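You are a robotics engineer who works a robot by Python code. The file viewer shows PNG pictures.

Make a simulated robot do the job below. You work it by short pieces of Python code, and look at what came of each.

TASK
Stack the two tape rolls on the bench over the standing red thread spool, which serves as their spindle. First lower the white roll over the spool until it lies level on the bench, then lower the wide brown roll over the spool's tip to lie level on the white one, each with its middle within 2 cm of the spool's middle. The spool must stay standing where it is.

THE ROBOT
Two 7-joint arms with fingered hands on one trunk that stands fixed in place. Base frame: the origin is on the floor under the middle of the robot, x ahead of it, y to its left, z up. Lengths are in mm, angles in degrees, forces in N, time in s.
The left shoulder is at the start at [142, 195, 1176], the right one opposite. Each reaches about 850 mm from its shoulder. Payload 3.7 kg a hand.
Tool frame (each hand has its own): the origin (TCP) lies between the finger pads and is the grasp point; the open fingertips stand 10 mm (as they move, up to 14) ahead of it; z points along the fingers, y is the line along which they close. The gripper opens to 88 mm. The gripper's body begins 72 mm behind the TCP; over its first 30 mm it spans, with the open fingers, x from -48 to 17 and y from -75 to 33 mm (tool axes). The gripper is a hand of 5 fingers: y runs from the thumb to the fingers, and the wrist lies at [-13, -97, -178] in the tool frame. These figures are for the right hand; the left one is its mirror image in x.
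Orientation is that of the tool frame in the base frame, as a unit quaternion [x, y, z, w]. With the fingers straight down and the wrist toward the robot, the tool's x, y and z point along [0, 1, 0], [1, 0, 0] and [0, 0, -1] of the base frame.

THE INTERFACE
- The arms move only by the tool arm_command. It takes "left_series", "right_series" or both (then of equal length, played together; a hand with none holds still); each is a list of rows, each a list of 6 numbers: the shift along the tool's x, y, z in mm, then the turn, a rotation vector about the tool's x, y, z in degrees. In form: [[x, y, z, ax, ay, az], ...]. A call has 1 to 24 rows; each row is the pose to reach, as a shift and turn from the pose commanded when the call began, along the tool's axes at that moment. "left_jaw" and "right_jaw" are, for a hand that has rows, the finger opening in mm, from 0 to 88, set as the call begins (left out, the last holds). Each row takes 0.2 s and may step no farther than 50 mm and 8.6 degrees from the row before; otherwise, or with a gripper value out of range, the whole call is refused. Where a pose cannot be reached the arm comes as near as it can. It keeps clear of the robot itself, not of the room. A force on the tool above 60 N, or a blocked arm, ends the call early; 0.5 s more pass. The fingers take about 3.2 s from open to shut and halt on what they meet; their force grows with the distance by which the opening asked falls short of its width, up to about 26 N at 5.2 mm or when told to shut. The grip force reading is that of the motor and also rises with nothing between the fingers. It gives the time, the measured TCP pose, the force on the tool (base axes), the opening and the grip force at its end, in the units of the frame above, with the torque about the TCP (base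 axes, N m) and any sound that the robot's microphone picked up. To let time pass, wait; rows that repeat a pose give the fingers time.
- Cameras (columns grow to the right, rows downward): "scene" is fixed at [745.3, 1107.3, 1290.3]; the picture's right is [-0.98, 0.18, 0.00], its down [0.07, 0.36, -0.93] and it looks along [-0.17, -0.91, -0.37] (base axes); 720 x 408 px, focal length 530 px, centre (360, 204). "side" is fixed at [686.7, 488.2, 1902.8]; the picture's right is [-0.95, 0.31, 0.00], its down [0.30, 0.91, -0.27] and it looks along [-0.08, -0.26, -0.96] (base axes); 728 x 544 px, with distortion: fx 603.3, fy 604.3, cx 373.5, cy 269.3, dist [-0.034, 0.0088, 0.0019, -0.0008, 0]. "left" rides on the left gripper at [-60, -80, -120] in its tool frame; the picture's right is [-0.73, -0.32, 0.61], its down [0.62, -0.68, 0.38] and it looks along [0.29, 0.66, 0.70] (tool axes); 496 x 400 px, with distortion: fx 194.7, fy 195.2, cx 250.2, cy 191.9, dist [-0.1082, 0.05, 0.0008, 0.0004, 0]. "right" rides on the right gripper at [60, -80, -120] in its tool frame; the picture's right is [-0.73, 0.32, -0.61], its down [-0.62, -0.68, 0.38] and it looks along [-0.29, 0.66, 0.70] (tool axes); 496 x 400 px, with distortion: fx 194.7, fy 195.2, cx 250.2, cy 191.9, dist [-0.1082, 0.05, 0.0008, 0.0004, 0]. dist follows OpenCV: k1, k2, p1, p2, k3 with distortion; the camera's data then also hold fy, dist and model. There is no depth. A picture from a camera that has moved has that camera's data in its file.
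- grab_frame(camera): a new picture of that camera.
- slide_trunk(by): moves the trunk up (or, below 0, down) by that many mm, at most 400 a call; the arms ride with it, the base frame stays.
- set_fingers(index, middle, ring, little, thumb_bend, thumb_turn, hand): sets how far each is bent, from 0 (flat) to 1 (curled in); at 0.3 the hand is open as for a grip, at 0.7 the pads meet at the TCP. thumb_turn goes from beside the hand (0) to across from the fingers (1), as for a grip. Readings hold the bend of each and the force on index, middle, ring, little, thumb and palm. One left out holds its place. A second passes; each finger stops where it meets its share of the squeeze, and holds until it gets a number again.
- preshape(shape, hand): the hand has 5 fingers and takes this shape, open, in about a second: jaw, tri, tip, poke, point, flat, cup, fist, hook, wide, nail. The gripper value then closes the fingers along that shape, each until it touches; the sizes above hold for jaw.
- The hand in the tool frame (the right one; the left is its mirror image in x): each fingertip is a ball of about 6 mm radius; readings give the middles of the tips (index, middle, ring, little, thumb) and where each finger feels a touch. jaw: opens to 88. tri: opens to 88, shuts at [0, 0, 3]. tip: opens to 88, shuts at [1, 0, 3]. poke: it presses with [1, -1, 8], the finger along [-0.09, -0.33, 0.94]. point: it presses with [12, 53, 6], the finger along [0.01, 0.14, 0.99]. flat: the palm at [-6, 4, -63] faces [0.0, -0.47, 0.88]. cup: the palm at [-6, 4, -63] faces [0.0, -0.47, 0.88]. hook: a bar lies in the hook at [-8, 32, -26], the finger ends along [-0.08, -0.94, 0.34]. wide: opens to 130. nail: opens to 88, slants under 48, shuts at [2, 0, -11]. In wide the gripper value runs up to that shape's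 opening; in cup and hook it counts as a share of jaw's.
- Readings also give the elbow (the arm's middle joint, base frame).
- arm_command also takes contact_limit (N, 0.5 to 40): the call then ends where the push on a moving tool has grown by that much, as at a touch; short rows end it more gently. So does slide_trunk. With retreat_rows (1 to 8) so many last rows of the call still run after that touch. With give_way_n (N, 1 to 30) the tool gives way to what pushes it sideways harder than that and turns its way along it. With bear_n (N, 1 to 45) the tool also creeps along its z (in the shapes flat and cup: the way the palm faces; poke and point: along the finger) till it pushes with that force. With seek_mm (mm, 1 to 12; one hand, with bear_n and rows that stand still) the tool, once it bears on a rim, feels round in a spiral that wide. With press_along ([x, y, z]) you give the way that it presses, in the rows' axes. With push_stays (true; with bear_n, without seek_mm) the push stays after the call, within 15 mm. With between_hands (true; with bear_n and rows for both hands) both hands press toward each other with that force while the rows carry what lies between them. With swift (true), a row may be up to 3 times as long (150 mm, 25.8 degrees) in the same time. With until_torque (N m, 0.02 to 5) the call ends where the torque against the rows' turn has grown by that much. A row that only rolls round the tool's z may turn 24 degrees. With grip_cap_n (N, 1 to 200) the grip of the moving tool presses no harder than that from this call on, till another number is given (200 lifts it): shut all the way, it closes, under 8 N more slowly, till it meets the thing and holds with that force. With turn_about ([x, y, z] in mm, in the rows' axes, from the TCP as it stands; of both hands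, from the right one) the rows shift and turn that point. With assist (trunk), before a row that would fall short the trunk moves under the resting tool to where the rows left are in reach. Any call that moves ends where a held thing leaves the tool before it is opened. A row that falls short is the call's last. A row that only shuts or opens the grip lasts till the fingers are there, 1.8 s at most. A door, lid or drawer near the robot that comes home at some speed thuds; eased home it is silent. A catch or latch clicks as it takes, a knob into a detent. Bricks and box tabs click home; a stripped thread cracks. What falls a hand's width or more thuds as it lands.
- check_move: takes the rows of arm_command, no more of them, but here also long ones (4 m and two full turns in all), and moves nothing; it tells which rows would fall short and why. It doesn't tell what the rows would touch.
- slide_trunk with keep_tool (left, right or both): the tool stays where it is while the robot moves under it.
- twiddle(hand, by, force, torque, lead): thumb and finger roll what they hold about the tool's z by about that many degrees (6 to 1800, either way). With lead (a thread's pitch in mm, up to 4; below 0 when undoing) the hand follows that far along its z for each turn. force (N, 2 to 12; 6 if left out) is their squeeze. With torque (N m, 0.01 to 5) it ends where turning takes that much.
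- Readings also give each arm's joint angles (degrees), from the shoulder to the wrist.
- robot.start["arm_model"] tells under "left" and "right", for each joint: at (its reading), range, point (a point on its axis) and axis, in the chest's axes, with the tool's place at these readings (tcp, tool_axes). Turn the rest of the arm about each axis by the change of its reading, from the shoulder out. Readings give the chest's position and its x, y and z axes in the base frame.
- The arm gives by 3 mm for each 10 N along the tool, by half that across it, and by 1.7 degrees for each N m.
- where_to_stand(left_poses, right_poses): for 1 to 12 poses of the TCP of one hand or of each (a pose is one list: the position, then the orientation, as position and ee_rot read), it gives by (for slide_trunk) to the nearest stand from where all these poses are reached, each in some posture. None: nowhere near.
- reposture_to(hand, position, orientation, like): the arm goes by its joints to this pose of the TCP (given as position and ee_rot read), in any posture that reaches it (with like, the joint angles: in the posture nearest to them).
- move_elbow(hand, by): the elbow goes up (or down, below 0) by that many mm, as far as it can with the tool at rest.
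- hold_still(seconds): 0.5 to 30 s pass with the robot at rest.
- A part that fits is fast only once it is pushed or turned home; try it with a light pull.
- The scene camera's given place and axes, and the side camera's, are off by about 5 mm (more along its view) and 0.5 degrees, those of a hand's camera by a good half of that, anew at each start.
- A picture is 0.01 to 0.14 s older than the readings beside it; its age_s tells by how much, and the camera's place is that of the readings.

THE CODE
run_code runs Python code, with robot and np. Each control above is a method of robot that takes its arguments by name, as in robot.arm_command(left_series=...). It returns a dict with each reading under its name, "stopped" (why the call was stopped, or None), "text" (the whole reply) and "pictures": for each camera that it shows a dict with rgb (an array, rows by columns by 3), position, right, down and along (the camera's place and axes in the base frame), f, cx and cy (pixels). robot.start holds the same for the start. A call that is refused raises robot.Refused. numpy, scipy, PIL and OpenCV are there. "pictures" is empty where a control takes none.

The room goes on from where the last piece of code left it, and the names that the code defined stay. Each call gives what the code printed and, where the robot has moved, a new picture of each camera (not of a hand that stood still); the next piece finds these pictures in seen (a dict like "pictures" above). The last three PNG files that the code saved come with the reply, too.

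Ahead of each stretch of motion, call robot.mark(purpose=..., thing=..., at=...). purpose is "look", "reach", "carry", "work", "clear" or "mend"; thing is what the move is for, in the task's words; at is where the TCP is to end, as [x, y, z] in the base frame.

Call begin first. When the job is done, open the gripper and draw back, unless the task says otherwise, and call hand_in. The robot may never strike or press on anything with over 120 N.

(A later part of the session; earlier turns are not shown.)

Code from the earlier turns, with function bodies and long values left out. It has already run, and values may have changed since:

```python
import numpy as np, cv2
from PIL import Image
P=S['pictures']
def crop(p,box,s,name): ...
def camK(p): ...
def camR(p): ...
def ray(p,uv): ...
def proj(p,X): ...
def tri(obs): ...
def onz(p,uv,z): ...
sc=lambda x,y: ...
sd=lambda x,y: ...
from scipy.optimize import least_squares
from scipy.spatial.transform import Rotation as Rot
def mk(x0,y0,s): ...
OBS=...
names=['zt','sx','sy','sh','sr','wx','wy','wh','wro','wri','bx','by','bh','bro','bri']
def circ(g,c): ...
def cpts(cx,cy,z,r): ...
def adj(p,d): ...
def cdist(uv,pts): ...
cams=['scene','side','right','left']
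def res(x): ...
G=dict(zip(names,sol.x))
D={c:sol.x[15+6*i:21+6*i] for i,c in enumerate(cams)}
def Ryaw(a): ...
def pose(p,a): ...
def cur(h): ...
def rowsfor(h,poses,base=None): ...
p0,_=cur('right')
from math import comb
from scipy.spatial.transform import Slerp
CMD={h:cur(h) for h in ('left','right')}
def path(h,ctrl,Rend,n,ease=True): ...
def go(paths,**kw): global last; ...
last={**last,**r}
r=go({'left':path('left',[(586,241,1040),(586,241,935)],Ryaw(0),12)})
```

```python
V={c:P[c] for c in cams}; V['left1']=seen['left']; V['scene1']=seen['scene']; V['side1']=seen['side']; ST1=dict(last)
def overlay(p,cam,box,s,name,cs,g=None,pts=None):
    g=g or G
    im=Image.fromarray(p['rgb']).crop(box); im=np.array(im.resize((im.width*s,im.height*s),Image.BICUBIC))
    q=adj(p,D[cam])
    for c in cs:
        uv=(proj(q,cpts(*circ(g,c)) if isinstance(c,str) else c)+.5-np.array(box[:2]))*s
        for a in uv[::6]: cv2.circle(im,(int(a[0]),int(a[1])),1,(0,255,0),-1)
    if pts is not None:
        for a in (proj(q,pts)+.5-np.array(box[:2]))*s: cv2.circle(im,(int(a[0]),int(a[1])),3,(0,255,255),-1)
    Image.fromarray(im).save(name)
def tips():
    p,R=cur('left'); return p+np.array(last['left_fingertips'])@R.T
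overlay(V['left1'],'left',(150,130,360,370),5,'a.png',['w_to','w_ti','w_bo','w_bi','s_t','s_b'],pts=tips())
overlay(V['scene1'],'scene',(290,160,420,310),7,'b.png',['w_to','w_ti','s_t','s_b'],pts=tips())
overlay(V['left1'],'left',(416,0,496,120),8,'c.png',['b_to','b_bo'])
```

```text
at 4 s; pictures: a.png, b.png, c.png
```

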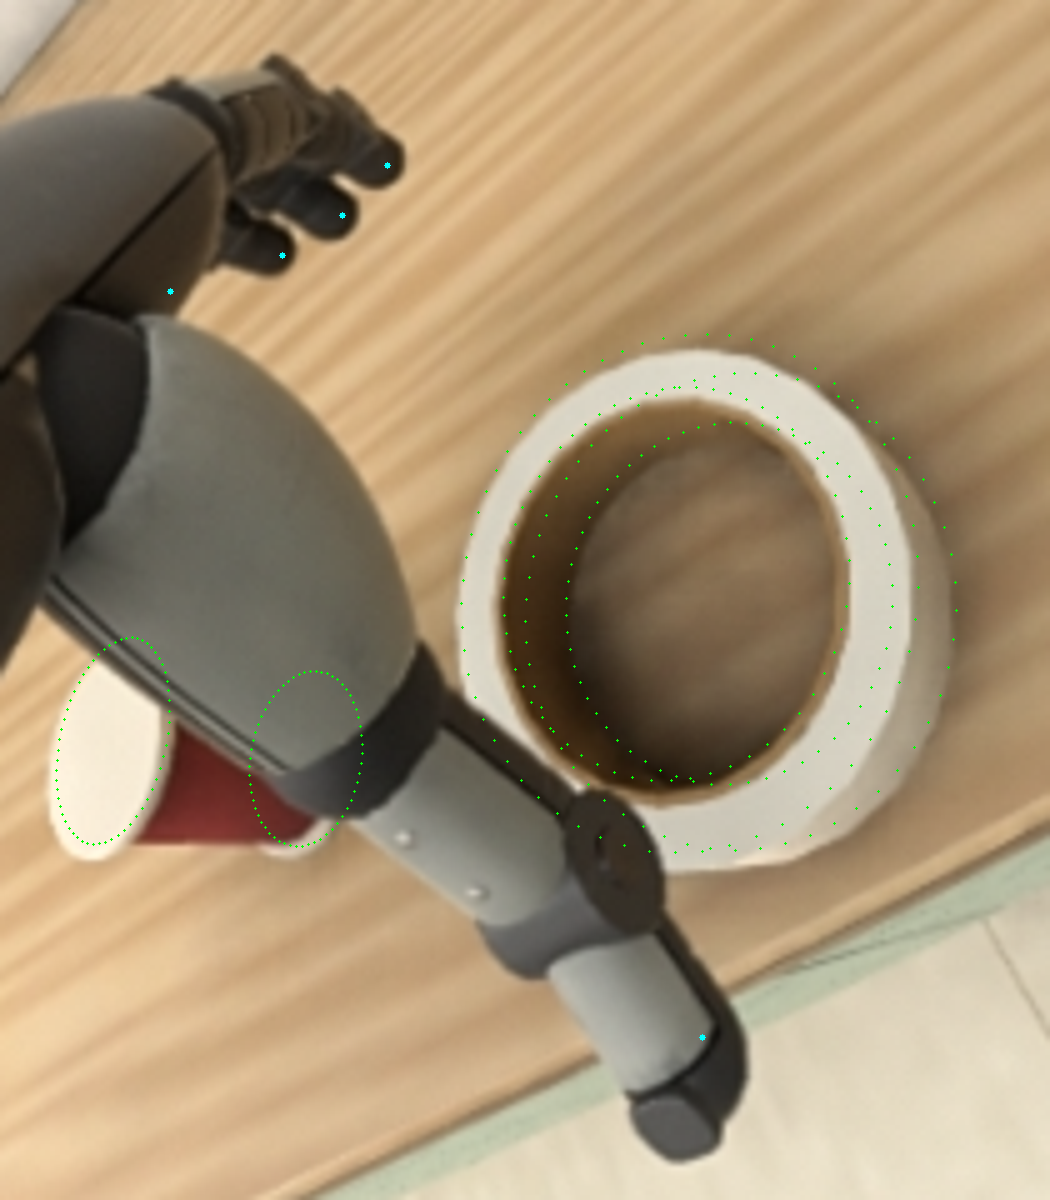

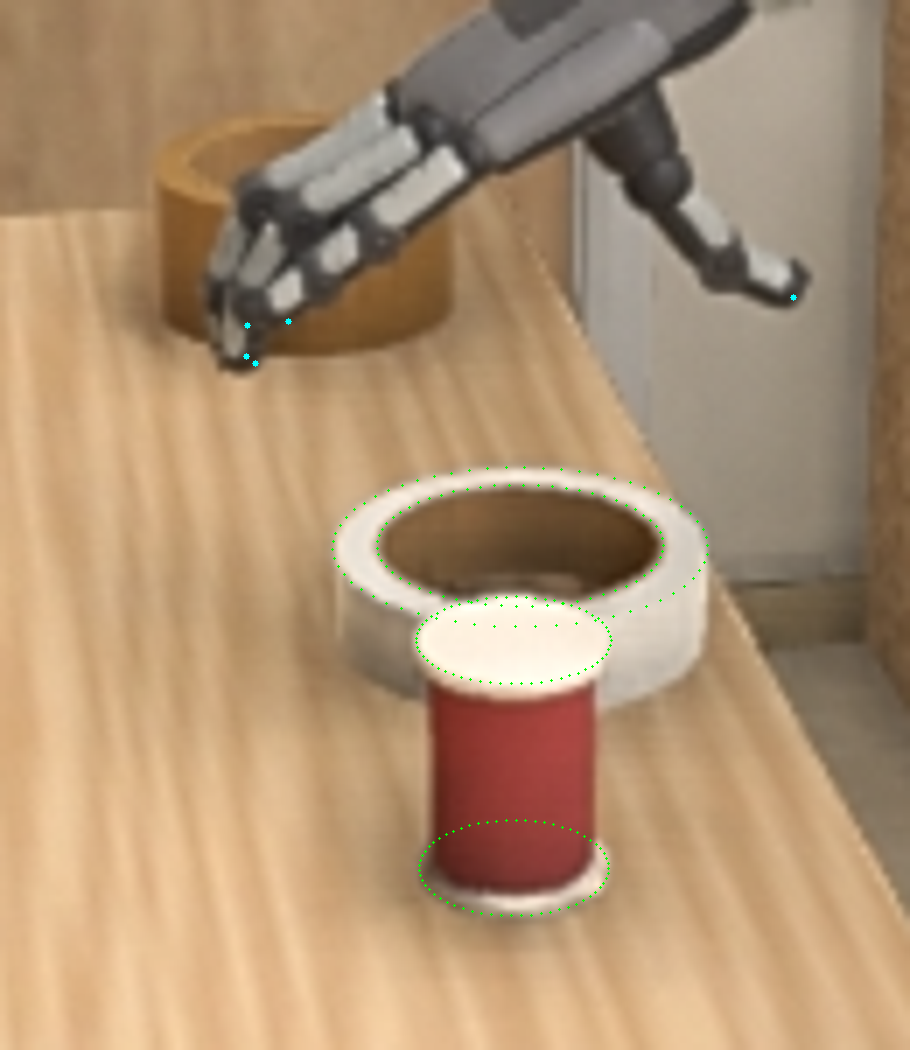

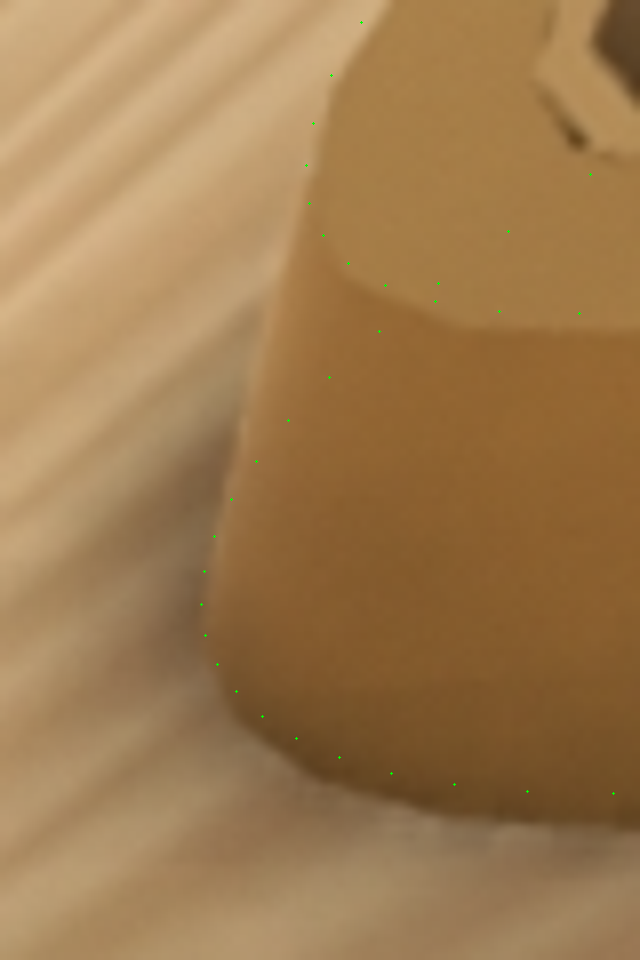

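```python
f1=mk(150,130,5);f2=mk(416,0,8)
OBS+=[('left1','w_to',f1([(457,630),(500,470),(590,381),(700,349),(820,395),(885,480),(912,600),(880,738),(680,871)])),
('left1','w_ti',f1([(499,620),(560,455),(690,395),(800,450),(851,590),(800,742),(665,806),(550,755)])),
('left1','w_bo',f1([(951,620),(920,750),(925,500)])),
('left1','s_t',f1([(48,780),(92,859),(75,690)])),
('left1','s_b',f1([(290,856)])),
('left1','b_bo',f2([(235,715),(330,780),(450,815),(600,823)])),
('left1','b_to',f2([(350,280),(460,326)]))]
def camof(v): return v.rstrip('0123456789')
def fit(obs):
    hv=sorted({o[0] for o in obs if camof(o[0])=='left'})
    def res(x):
        g=dict(zip(names,x));r=[]
        Dd={c:x[15+6*i:21+6*i] for i,c in enumerate(cams)}
        E={v:x[39+6*i:45+6*i] for i,v in enumerate(hv)}
        C={v:adj(V[v],Dd[camof(v)]+E.get(v,0)) for v in {o[0] for o in obs}}
        for v,n,pts in obs:
            sg=0.4
            if camof(v) in('left','right'):
                rr=np.hypot(*(np.mean(pts,0)-[250,192])); sg=0.5 if rr<200 else 1.2
            r+=list(np.array(cdist(proj(C[v],cpts(*circ(g,n))),np.array(pts)))/sg)
        for i,c in enumerate(cams):
            k=1 if i<2 else .55
            r+=list(Dd[c]/(k*np.array([3,3,5,.35,.35,.35])))
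        for v in hv: r+=list(E[v]/np.array([.5,.5,.5,.1,.1,.1]))
        return np.array(r)
    sol=least_squares(res,np.r_[[G[n] for n in names],np.concatenate([D[c] for c in cams]),np.zeros(6*len(hv))],loss='soft_l1',f_scale=2)
    cov=np.linalg.inv(sol.jac.T@sol.jac)
    print([(n,round(float(v),1),round(float(s),1)) for n,v,s in zip(names,sol.x,np.sqrt(np.diag(cov)))])
    print(sol.x[15:].reshape(-1,6).round(2), np.std(sol.fun))
    return dict(zip(names,sol.x)),{c:sol.x[15+6*i:21+6*i] for i,c in enumerate(cams)}
G,D=fit(OBS)
overlay(V['left1'],'left',(150,130,360,370),5,'a.png',['w_to','w_ti','w_bo','w_bi','s_t','s_b'],pts=tips())
print(V['left1']['position'],cur('left')[0]+cur('left')[1]@[-60,-80,-120],CMD['left'][0])
```

```text
[('zt', 863.8, 2.3), ('sx', 607.6, 1.8), ('sy', 368.3, 1.6), ('sh', 58.5, 0.7), ('sr', 21.7, 0.2), ('wx', 583.0, 1.8), ('wy', 246.4, 1.4), ('wh', 23.7, 0.5), ('wro', 48.1, 0.2), ('wri', 37.4, 0.2), ('bx', 606.3, 2.0), ('by', 0.4, 1.7), ('bh', 46.9, 0.6), ('bro', 47.5, 0.3), ('bri', 35.5, 0.3)]
[[-0.83 -5.15  4.6  -0.19 -0.03 -0.07]
 [-0.13  0.81 -5.17  0.15  0.02  0.21]
 [-1.63  0.64 -3.16  0.16  0.12 -0.01]
 [ 0.42 -0.82  5.24  0.23 -0.07  0.08]
 [ 0.01  0.21  0.07  0.07  0.01 -0.02]
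 [ 0.03 -0.29  0.05 -0.02 -0.02  0.04]] 0.6676195873489698
[ 504.9  181.2 1055.4] [ 504.37005102  179.57393218 1053.8       ] [586. 241. 935.]
at 4 s; pictures: a.png
```

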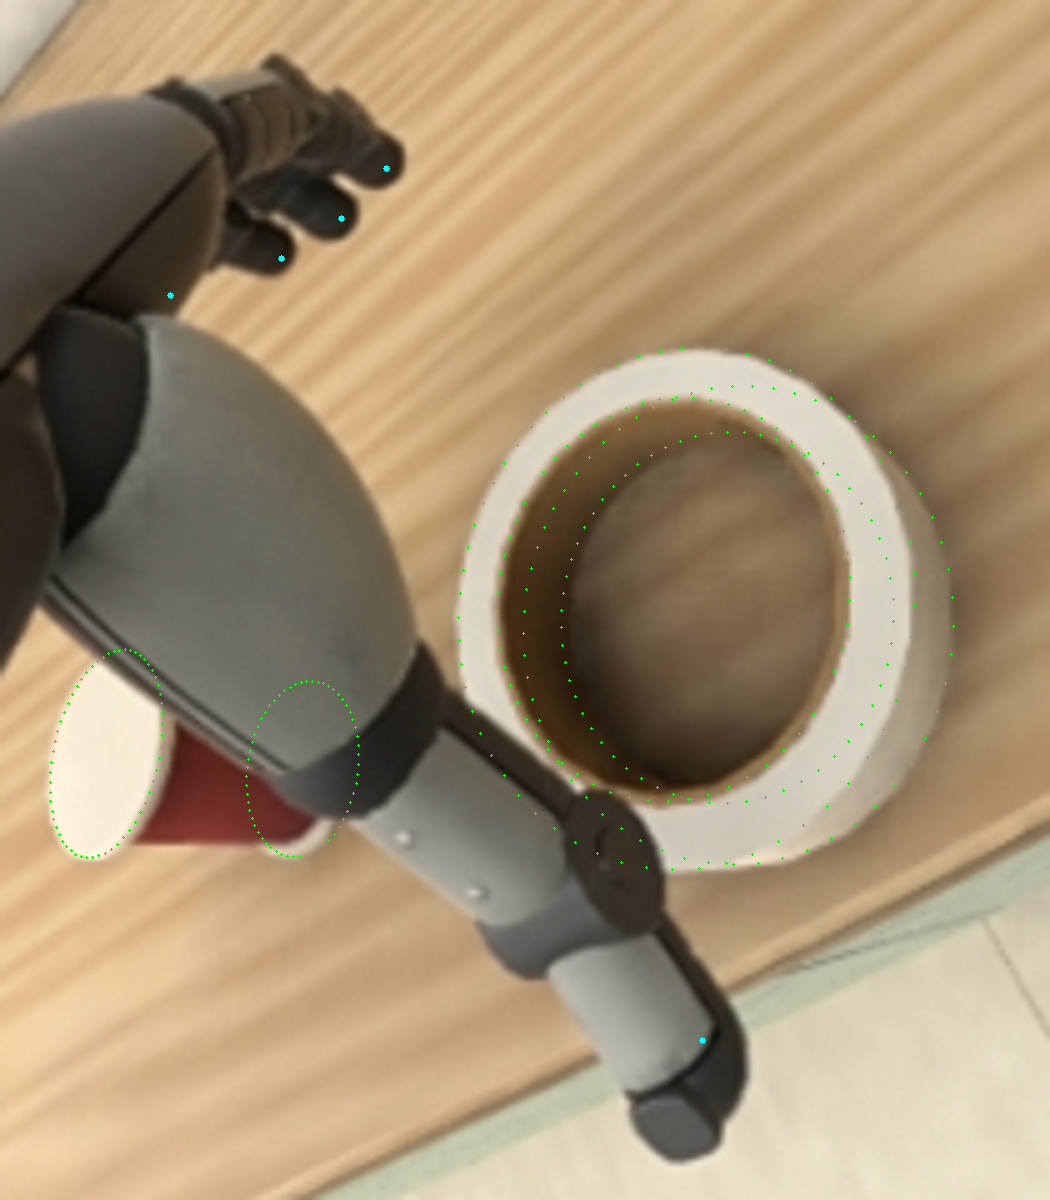

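```python
robot.mark(purpose='reach',thing='white tape roll',at=[584,243,877])
r=go({'left':path('left',[(584,243,877)],Ryaw(0),6)},left_jaw=116)
V['left2']=r['pictures'].get('left')
if not r['stopped'] and np.linalg.norm(r['left_force'])<4:
    r=go({'left':[CMD['left']]*3},left_jaw=84,grip_cap_n=12)
    pic=r['pictures']
    overlay(pic['left'],'left',(130,110,360,370),4,'a.png',['w_to','w_ti','w_bo'],pts=tips())
    overlay(pic['scene'],'scene',(290,160,420,310),7,'b.png',['w_to','w_ti','s_t','s_b'],pts=tips())
```

```text
time_s: 5.4
left_position: [584.2, 240.3, 877.3]
left_ee_rot: [0.707, 0.707, 0.001, 0.0]
left_force: [-0.3, 0.0, 1.1]
left_ft_torque: [0.0, -0.02, 0.02]
left_grip_width: 116.4
left_finger_force: 0.1
left_shape: wide
left_bend: [0.21, 0.21, 0.18, 0.11, 0.0, 1.0]
left_finger forces: [0.1, 0.1, 0.1, 0.0, 0.1, 0.1]
left_fingertips: [[-4.3, 63.4, -7.0], [9.0, 63.2, -5.3], [22.4, 64.7, -9.1], [35.4, 59.2, -25.1], [0.0, -63.8, -7.2]]
left_joint angles: [-45.6, 127.2, 33.0, 120.6, 36.3, -43.9, 95.9]
left_elbow: [346.7, 452.1, 1248.1]
left joints allow a turn about the tool's z of: [180.0, -110.0]
trunk travel left (down, up): [-196.0, 219.0]
chest position: [122.7, -0.3, 1181.1]
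chest axes: [[0.9503, 0.0, -0.3114], [0.0, 1.0, 0.0], [0.3114, 0.0, 0.9503]]
time_s: 6.9
left_position: [584.3, 241.5, 878.5]
left_ee_rot: [0.707, 0.707, 0.0, 0.0]
left_force: [-0.5, 0.9, 3.0]
left_mean force: [-0.24, -0.15, 1.48]
left_ft_torque: [0.02, 0.08, -0.04]
left_grip_width: 92.4
left_finger_force: 12.1
left_shape: wide
left_bend: [0.29, 0.29, 0.31, 0.33, 0.35, 0.97]
left_finger forces: [7.4, 3.1, 2.5, 0.0, 13.1, 0.0]
left_fingertips: [[-4.9, 51.5, 1.9], [10.1, 51.8, 2.0], [23.9, 50.2, -0.6], [35.3, 46.5, -15.4], [-0.6, -51.9, 0.2]]
left_touch: [[-4.5, 46.7, -6.9], [10.3, 48.2, 1.8], [21.8, 46.3, 0.3], -, [0.1, -47.5, -5.9]]
left_joint angles: [-45.5, 127.3, 33.0, 120.7, 36.5, -43.9, 95.8]
left_elbow: [345.3, 447.6, 1244.7]
left joints allow a turn about the tool's z of: [180.0, -110.0]
trunk travel left (down, up): [-196.0, 219.0]
chest position: [122.6, -0.4, 1181.1]
chest axes: [[0.9503, 0.0, -0.3113], [0.0, 1.0, 0.0001], [0.3113, -0.0001, 0.9503]]
Traceback (most recent call last):
  File "code10", line 8, in <module>
    overlay(pic['left'],'left',(130,110,360,370),4,'a.png',['w_to','w_ti','w_bo'],pts=tips())
            ~~~^^^^^^^^
KeyError: 'left'
at 7 s; pictures: scene, left, side
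```

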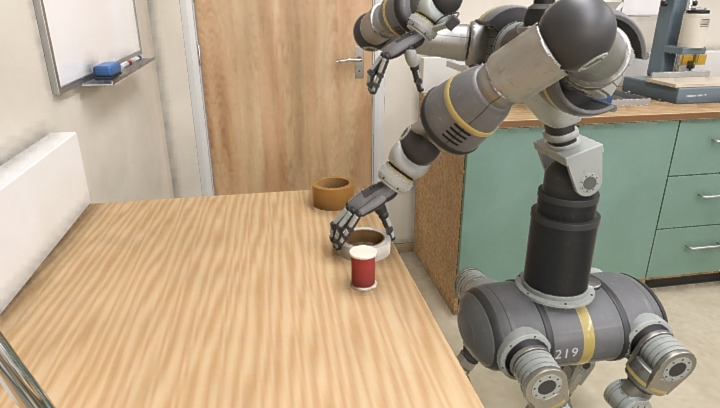

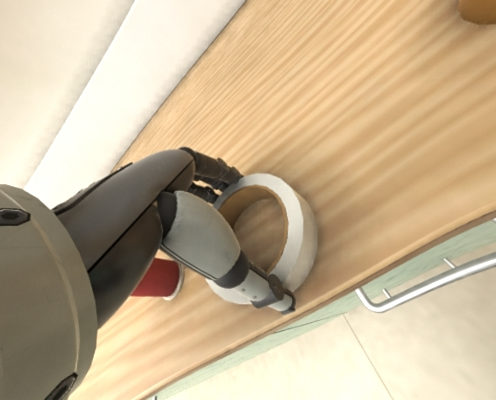

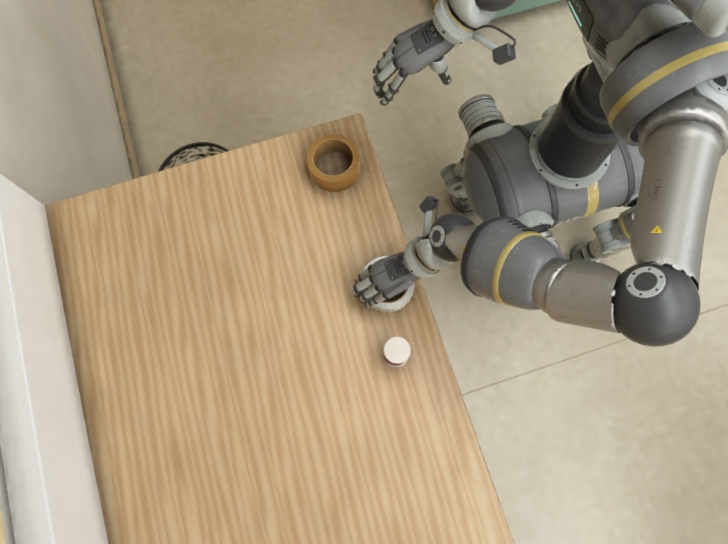

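```python
V['left2']=seen['left'];V['scene2']=seen['scene'];V['side2']=seen['side'];ST2=dict(last)
overlay(seen['left'],'left',(120,140,330,330),5,'a.png',['w_to','w_ti','w_bo','s_b'],pts=tips())
overlay(seen['scene'],'scene',(290,160,420,310),7,'b.png',['w_to','w_ti','s_t','s_b'],pts=tips())
overlay(seen['side'],'side',(340,240,440,380),7,'c.png',['w_to','w_ti','s_t','s_b'],pts=tips())
```

```text
at 7 s; pictures: a.png, b.png, c.png
```

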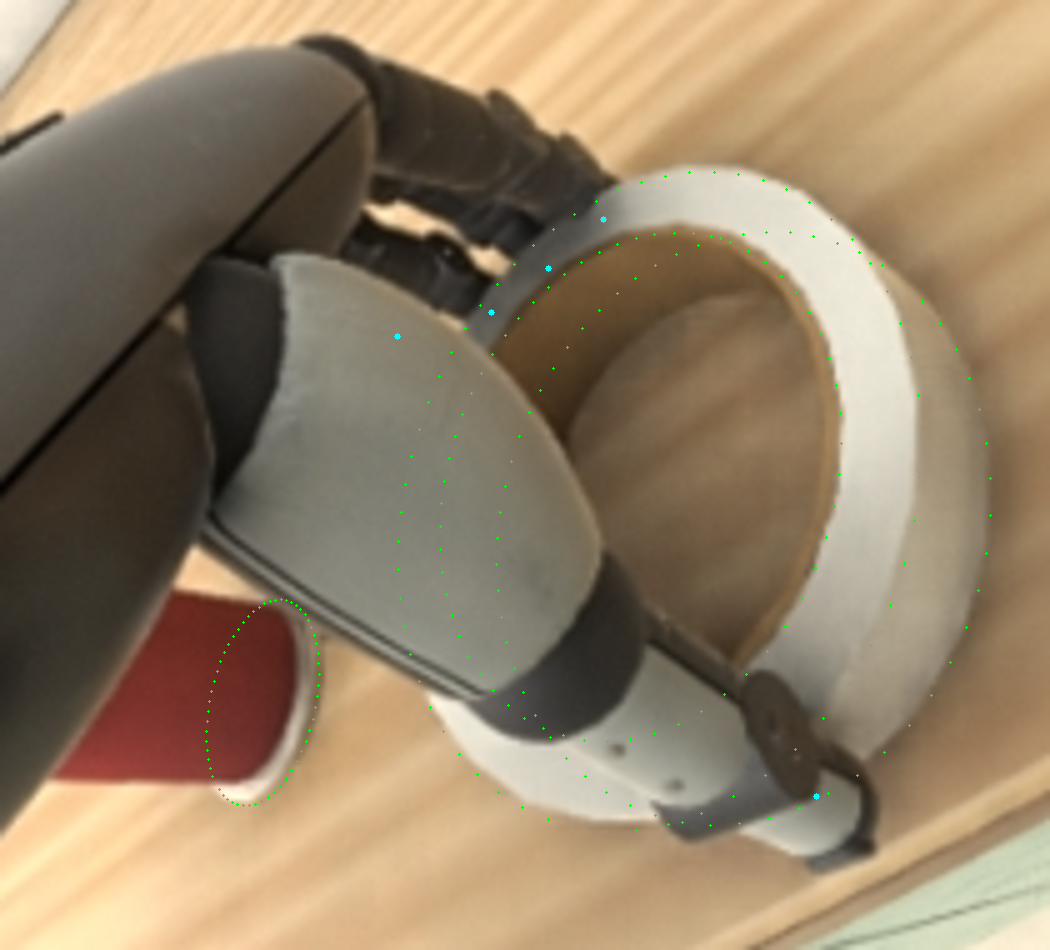

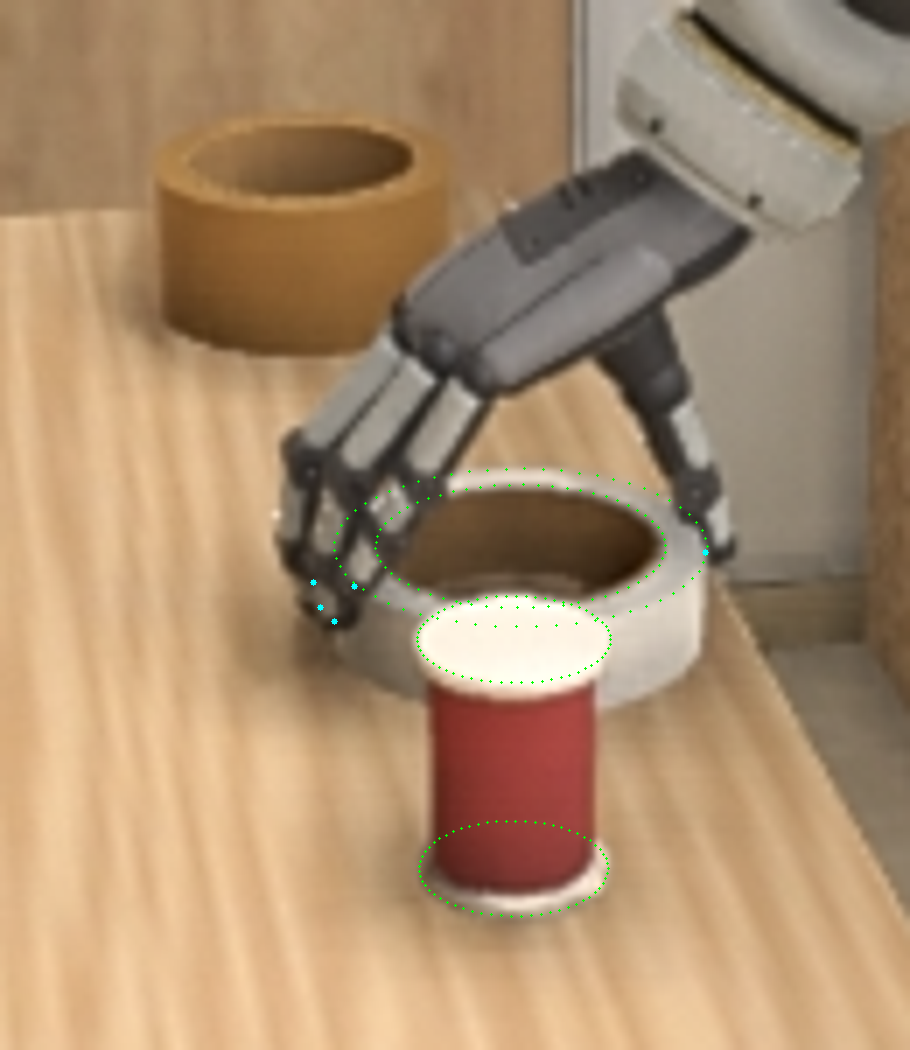

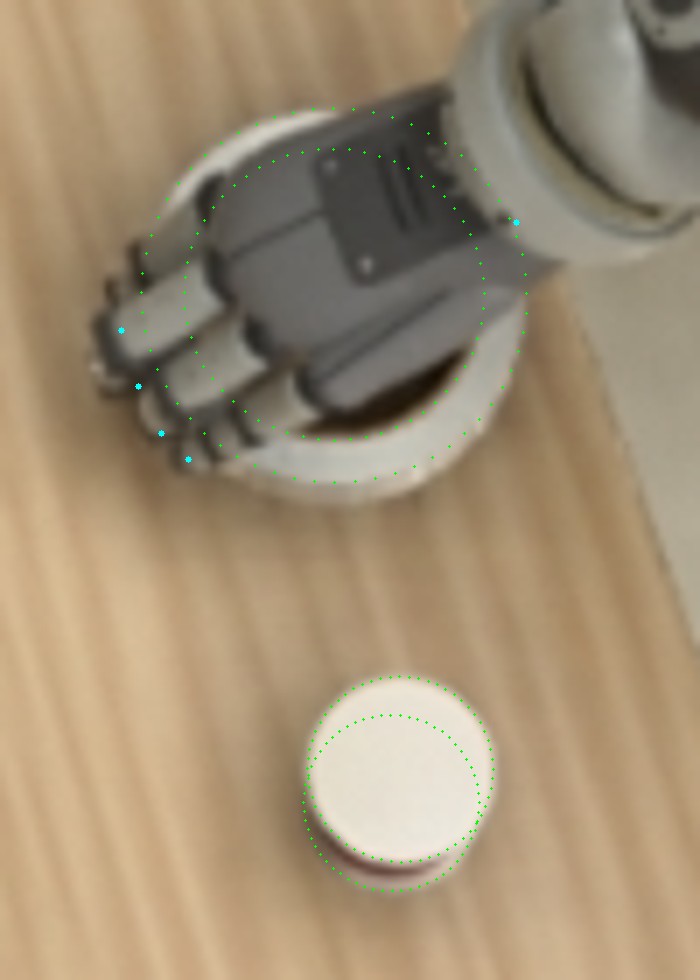

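```python
ps=path('left',[(584,243,975),(586,255,972),(607.5,364.5,960)],Ryaw(0),12)
for p,_ in ps: print(p.round(0), round(np.hypot(p[0]-G['sx'],p[1]+5-G['sy'])-70), round(p[2]-15-922))
robot.mark(purpose='carry',thing='white tape roll',at=[607.5,364.5,877])
r=go({'left':ps})
```

```text
[584. 243. 884.] 53 -53
[584. 243. 895.] 52 -42
[584. 244. 910.] 52 -27
[585. 246. 929.] 50 -8
[586. 253. 950.] 43 13
[589. 270. 963.] 25 26
[593. 292. 966.] 2 29
[597. 313. 965.] -19 28
[601. 332. 963.] -38 26
[604. 347. 962.] -54 25
[606. 358. 961.] -65 24
[608. 364. 960.] -69 23
time_s: 9.8
left_position: [606.4, 363.3, 961.8]
left_ee_rot: [0.707, 0.707, 0.001, 0.0]
left_force: [-0.1, -0.5, -0.9]
left_ft_torque: [0.0, 0.0, 0.0]
left_grip_width: 90.5
left_finger_force: 12.4
left_shape: wide
left_bend: [0.27, 0.29, 0.31, 0.33, 0.34, 0.97]
left_finger forces: [5.5, 3.0, 3.3, 0.0, 11.4, 0.0]
left_fingertips: [[-5.1, 52.9, 1.3], [10.1, 51.8, 2.0], [22.5, 49.3, 0.4], [35.3, 46.5, -15.4], [1.3, -51.5, -0.3]]
left_touch: [[-4.0, 47.5, -6.4], [9.9, 47.8, 1.9], [22.9, 45.9, -0.2], -, [0.6, -46.8, -6.0]]
left_joint angles: [-19.6, 116.8, 16.6, 111.3, 68.2, -32.7, 55.3]
left_elbow: [261.2, 488.1, 1281.9]
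left joints allow a turn about the tool's z of: [10.0, -150.0]
trunk travel left (down, up): [-196.0, 219.0]
chest position: [122.9, -0.3, 1181.1]
chest axes: [[0.9502, 0.0, -0.3116], [0.0, 1.0, 0.0], [0.3116, 0.0, 0.9502]]
at 10 s; pictures: scene, left, side
```

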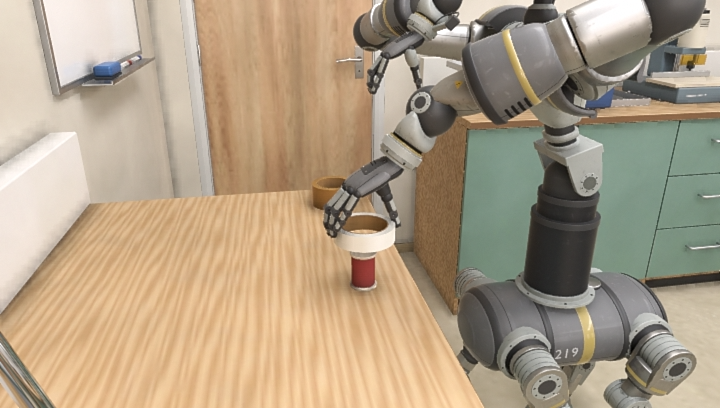

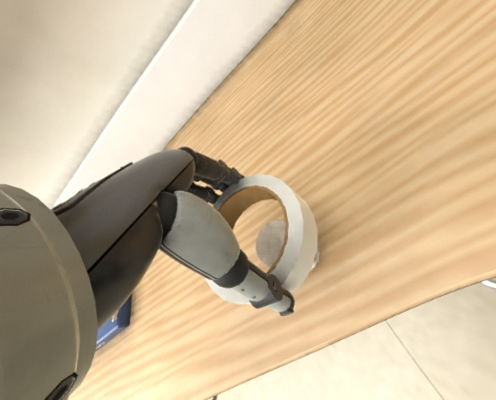

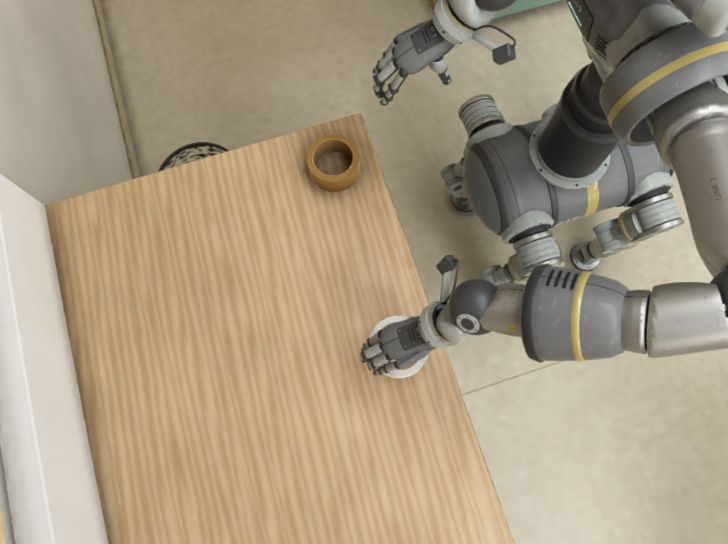

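```python
V['left3']=seen['left'];V['scene3']=seen['scene'];V['side3']=seen['side'];ST3=dict(last)
dz=961.8-878.5
cs=[cpts(G['sx'],G['sy'],G['zt']+dz+h,r) for h,r in ((G['wh'],G['wro']),(G['wh'],G['wri']),(0,G['wro']))]+['s_t','s_b',cpts(G['sx'],G['sy'],G['zt']+dz+G['sh'],G['sr'])]
overlay(seen['left'],'left',(120,140,330,330),5,'a.png',cs,pts=tips())
overlay(seen['scene'],'scene',(300,150,420,300),7,'b.png',cs,pts=tips())
overlay(seen['side'],'side',(350,300,450,400),8,'c.png',cs,pts=tips())
```

```text
at 10 s; pictures: a.png, b.png, c.png
```

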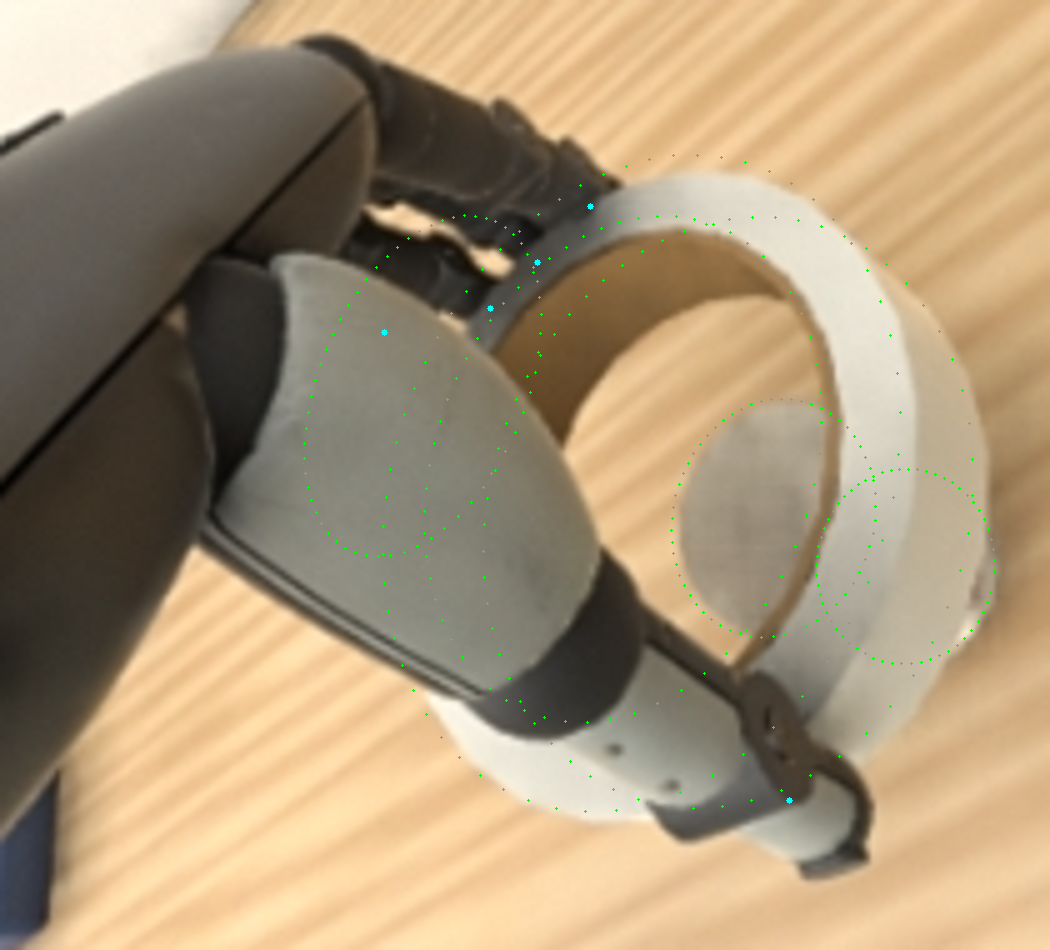

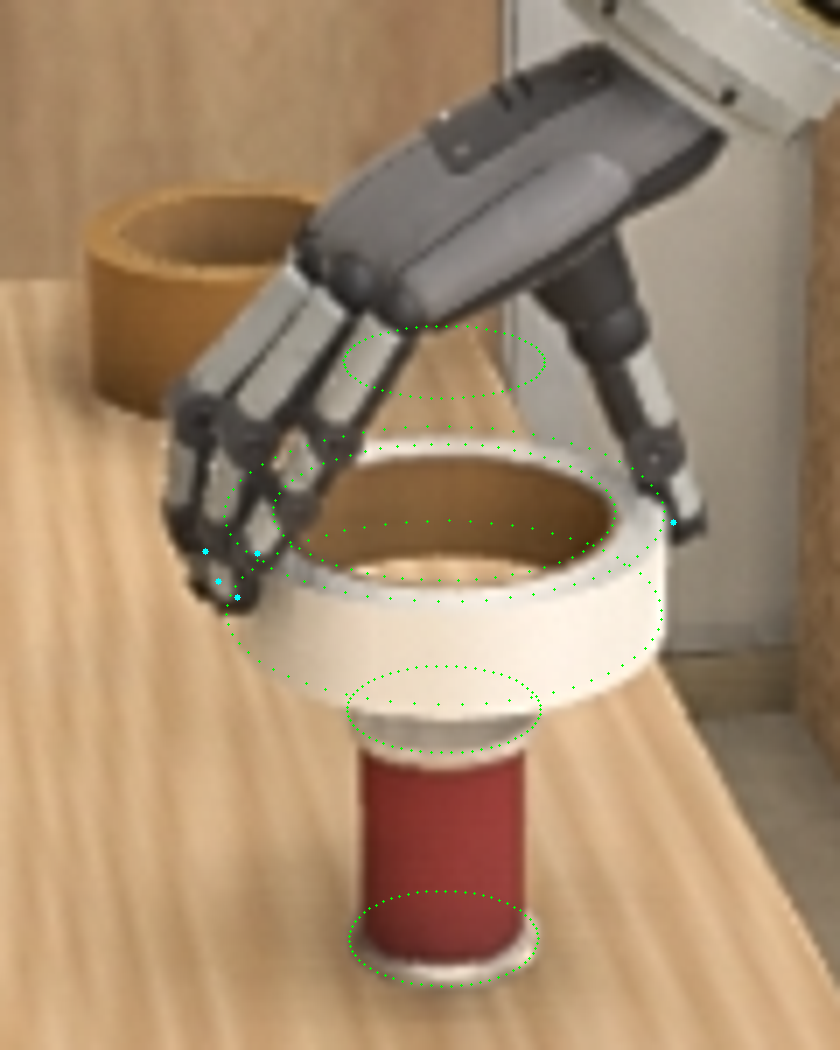

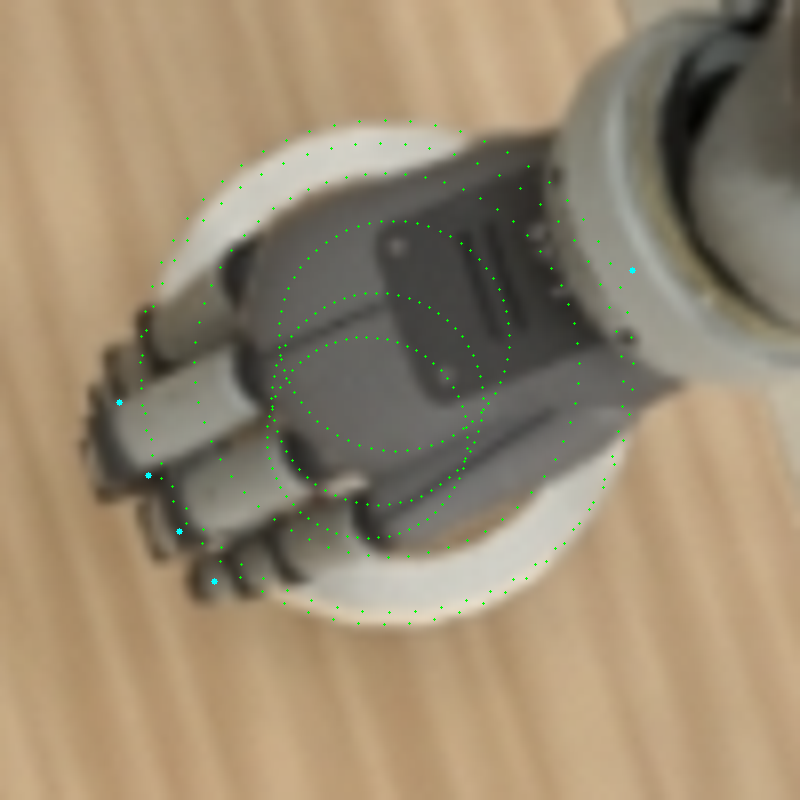

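```python
robot.mark(purpose='carry',thing='white tape roll',at=[607.5,364.5,876.5])
r=go({'left':path('left',[(607.5,364.5,876.5)],Ryaw(0),17,ease=False)},contact_limit=3)
print(r['stopped'])
```

```text
time_s: 14.0
left_position: [608.0, 363.2, 879.2]
left_ee_rot: [0.707, 0.707, 0.001, 0.0]
left_force: [-0.2, -0.2, 0.6]
left_ft_torque: [0.03, 0.0, -0.02]
left_grip_width: 91.6
left_finger_force: 11.6
left_shape: wide
left_bend: [0.3, 0.29, 0.31, 0.33, 0.34, 0.97]
left_finger forces: [5.1, 3.3, 3.9, 0.0, 11.7, 0.0]
left_fingertips: [[-4.8, 50.9, 0.8], [9.7, 51.3, 1.4], [22.6, 48.3, 0.7], [35.3, 46.5, -15.4], [-0.6, -52.7, -0.8]]
left_touch: [[-4.0, 47.2, -5.8], [10.7, 48.2, 1.9], [22.1, 45.5, -0.9], -, [0.7, -47.5, -6.1]]
left_joint angles: [-38.0, 116.4, 24.0, 107.6, 49.7, -28.2, 69.8]
left_elbow: [290.4, 488.3, 1239.6]
left joints allow a turn about the tool's z of: [360.0, -150.0]
trunk travel left (down, up): [-196.0, 219.0]
chest position: [122.8, -0.3, 1181.1]
chest axes: [[0.9502, 0.0, -0.3116], [0.0, 1.0, 0.0], [0.3116, 0.0, 0.9502]]
stopped in row 17 (left hand): the force on the tool changed by as much as was asked; the commanded pose now lies on the row's line, as far along as the tool got
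stopped in row 17 (left hand): the force on the tool changed by as much as was asked; the commanded pose now lies on the row's line, as far along as the tool got
at 14 s; pictures: scene, left, side
```

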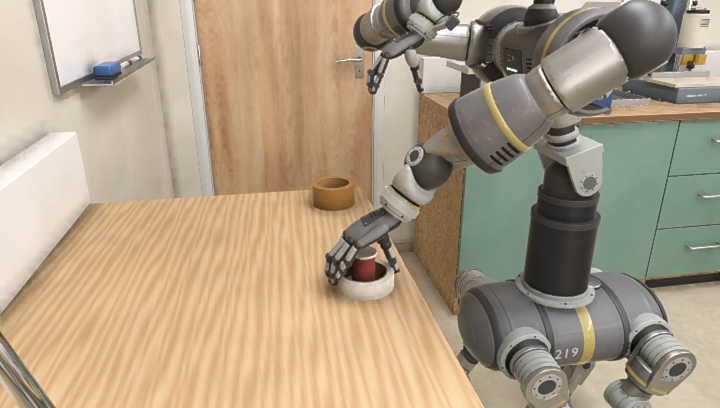

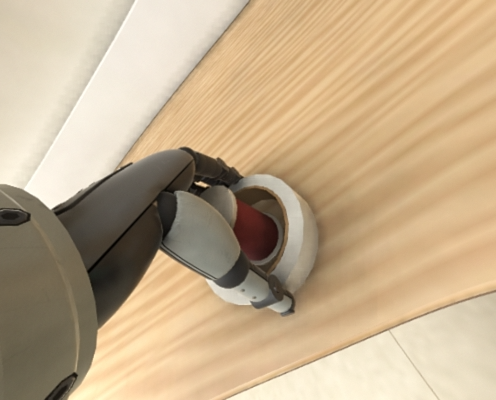

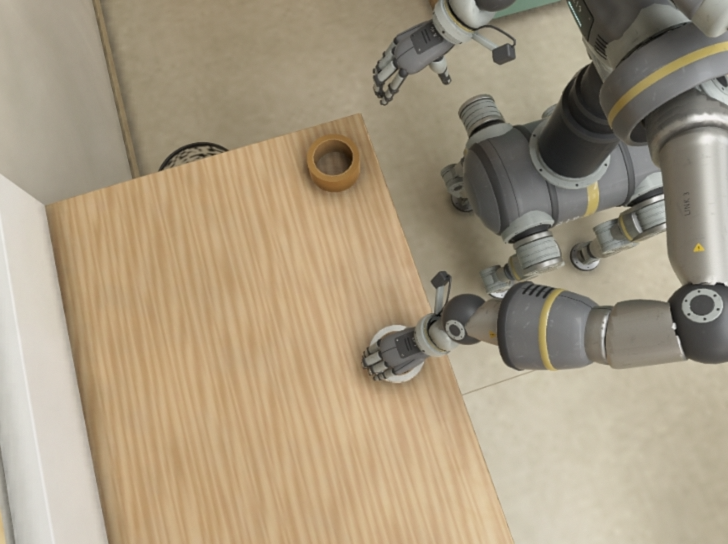

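```python
cs=[cpts(G['sx'],G['sy'],G['zt']+h,r) for h,r in ((G['wh'],G['wro']),(G['wh'],G['wri']),(0,G['wro']))]+['s_t','s_b']
overlay(seen['left'],'left',(120,140,330,330),5,'a.png',cs)
overlay(seen['scene'],'scene',(310,200,420,310),8,'b.png',cs)
YB=-20
tB=np.array([G['bx'],G['by'],0])-Ryaw(YB)@[4.5,0,0]
print(tB)
x,y,z=CMD['left'][0]
psL=path('left',[(x,y,990),(x,y,1000),(tB[0],tB[1]+30,1000),(tB[0],tB[1],945)],Ryaw(YB),17)
psR=path('right',[(540,-260,1114)],Ryaw(-20),17)
for (p,R),(q,_) in zip(psL,psR): print(p.round(0),q.round(0))
print(robot.check_move(left_series=rowsfor('left',psL,CMD['left']),right_series=rowsfor('right',psR,CMD['right']))['text'])
```

```text
[604.7870656  -3.823912    0.       ]
[608. 363. 889.] [ 476.   26. 1114.]
[608. 363. 904.] [ 478.   16. 1114.]
[608. 361. 924.] [ 481.    3. 1114.]
[608. 353. 948.] [ 485.  -14. 1114.]
[608. 332. 968.] [ 489.  -33. 1114.]
[607. 302. 980.] [ 494.  -54. 1114.]
[607. 267. 985.] [ 499.  -78. 1114.]
[607. 230. 988.] [ 505. -102. 1114.]
[606. 192. 988.] [ 510. -126. 1114.]
[606. 155. 987.] [ 516. -150. 1114.]
[606. 120. 983.] [ 521. -174. 1114.]
[605.  87. 979.] [ 525. -195. 1114.]
[605.  58. 974.] [ 530. -214. 1114.]
[605.  34. 967.] [ 533. -231. 1114.]
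[605.  15. 960.] [ 536. -244. 1114.]
[605.   2. 952.] [ 539. -254. 1114.]
[605.  -4. 945.] [ 540. -260. 1114.]
left hand would fall short: row 16, 17 (row 16: joint 1, 2 at its end (1 is at the shoulder); short by 16.0 mm and 1.0 degrees; the last pose is in reach with the trunk moved by 50.0 mm; with assist the robot looks for a place from which the rows are in reach)
left fingertips at the last pose, as now bent (base frame): [[651.0, -26.0, 945.0], [657.0, -12.0, 944.0], [659.0, 1.0, 946.0], [660.0, 14.0, 961.0], [555.0, 14.0, 946.0]]
right fingertips at the last pose, as now bent (base frame): [[588.0, -272.0, 1113.0], [584.0, -286.0, 1112.0], [579.0, -299.0, 1115.0], [573.0, -310.0, 1131.0], [493.0, -243.0, 1114.0]]
at 14 s; pictures: scene, side, a.png, b.png
```

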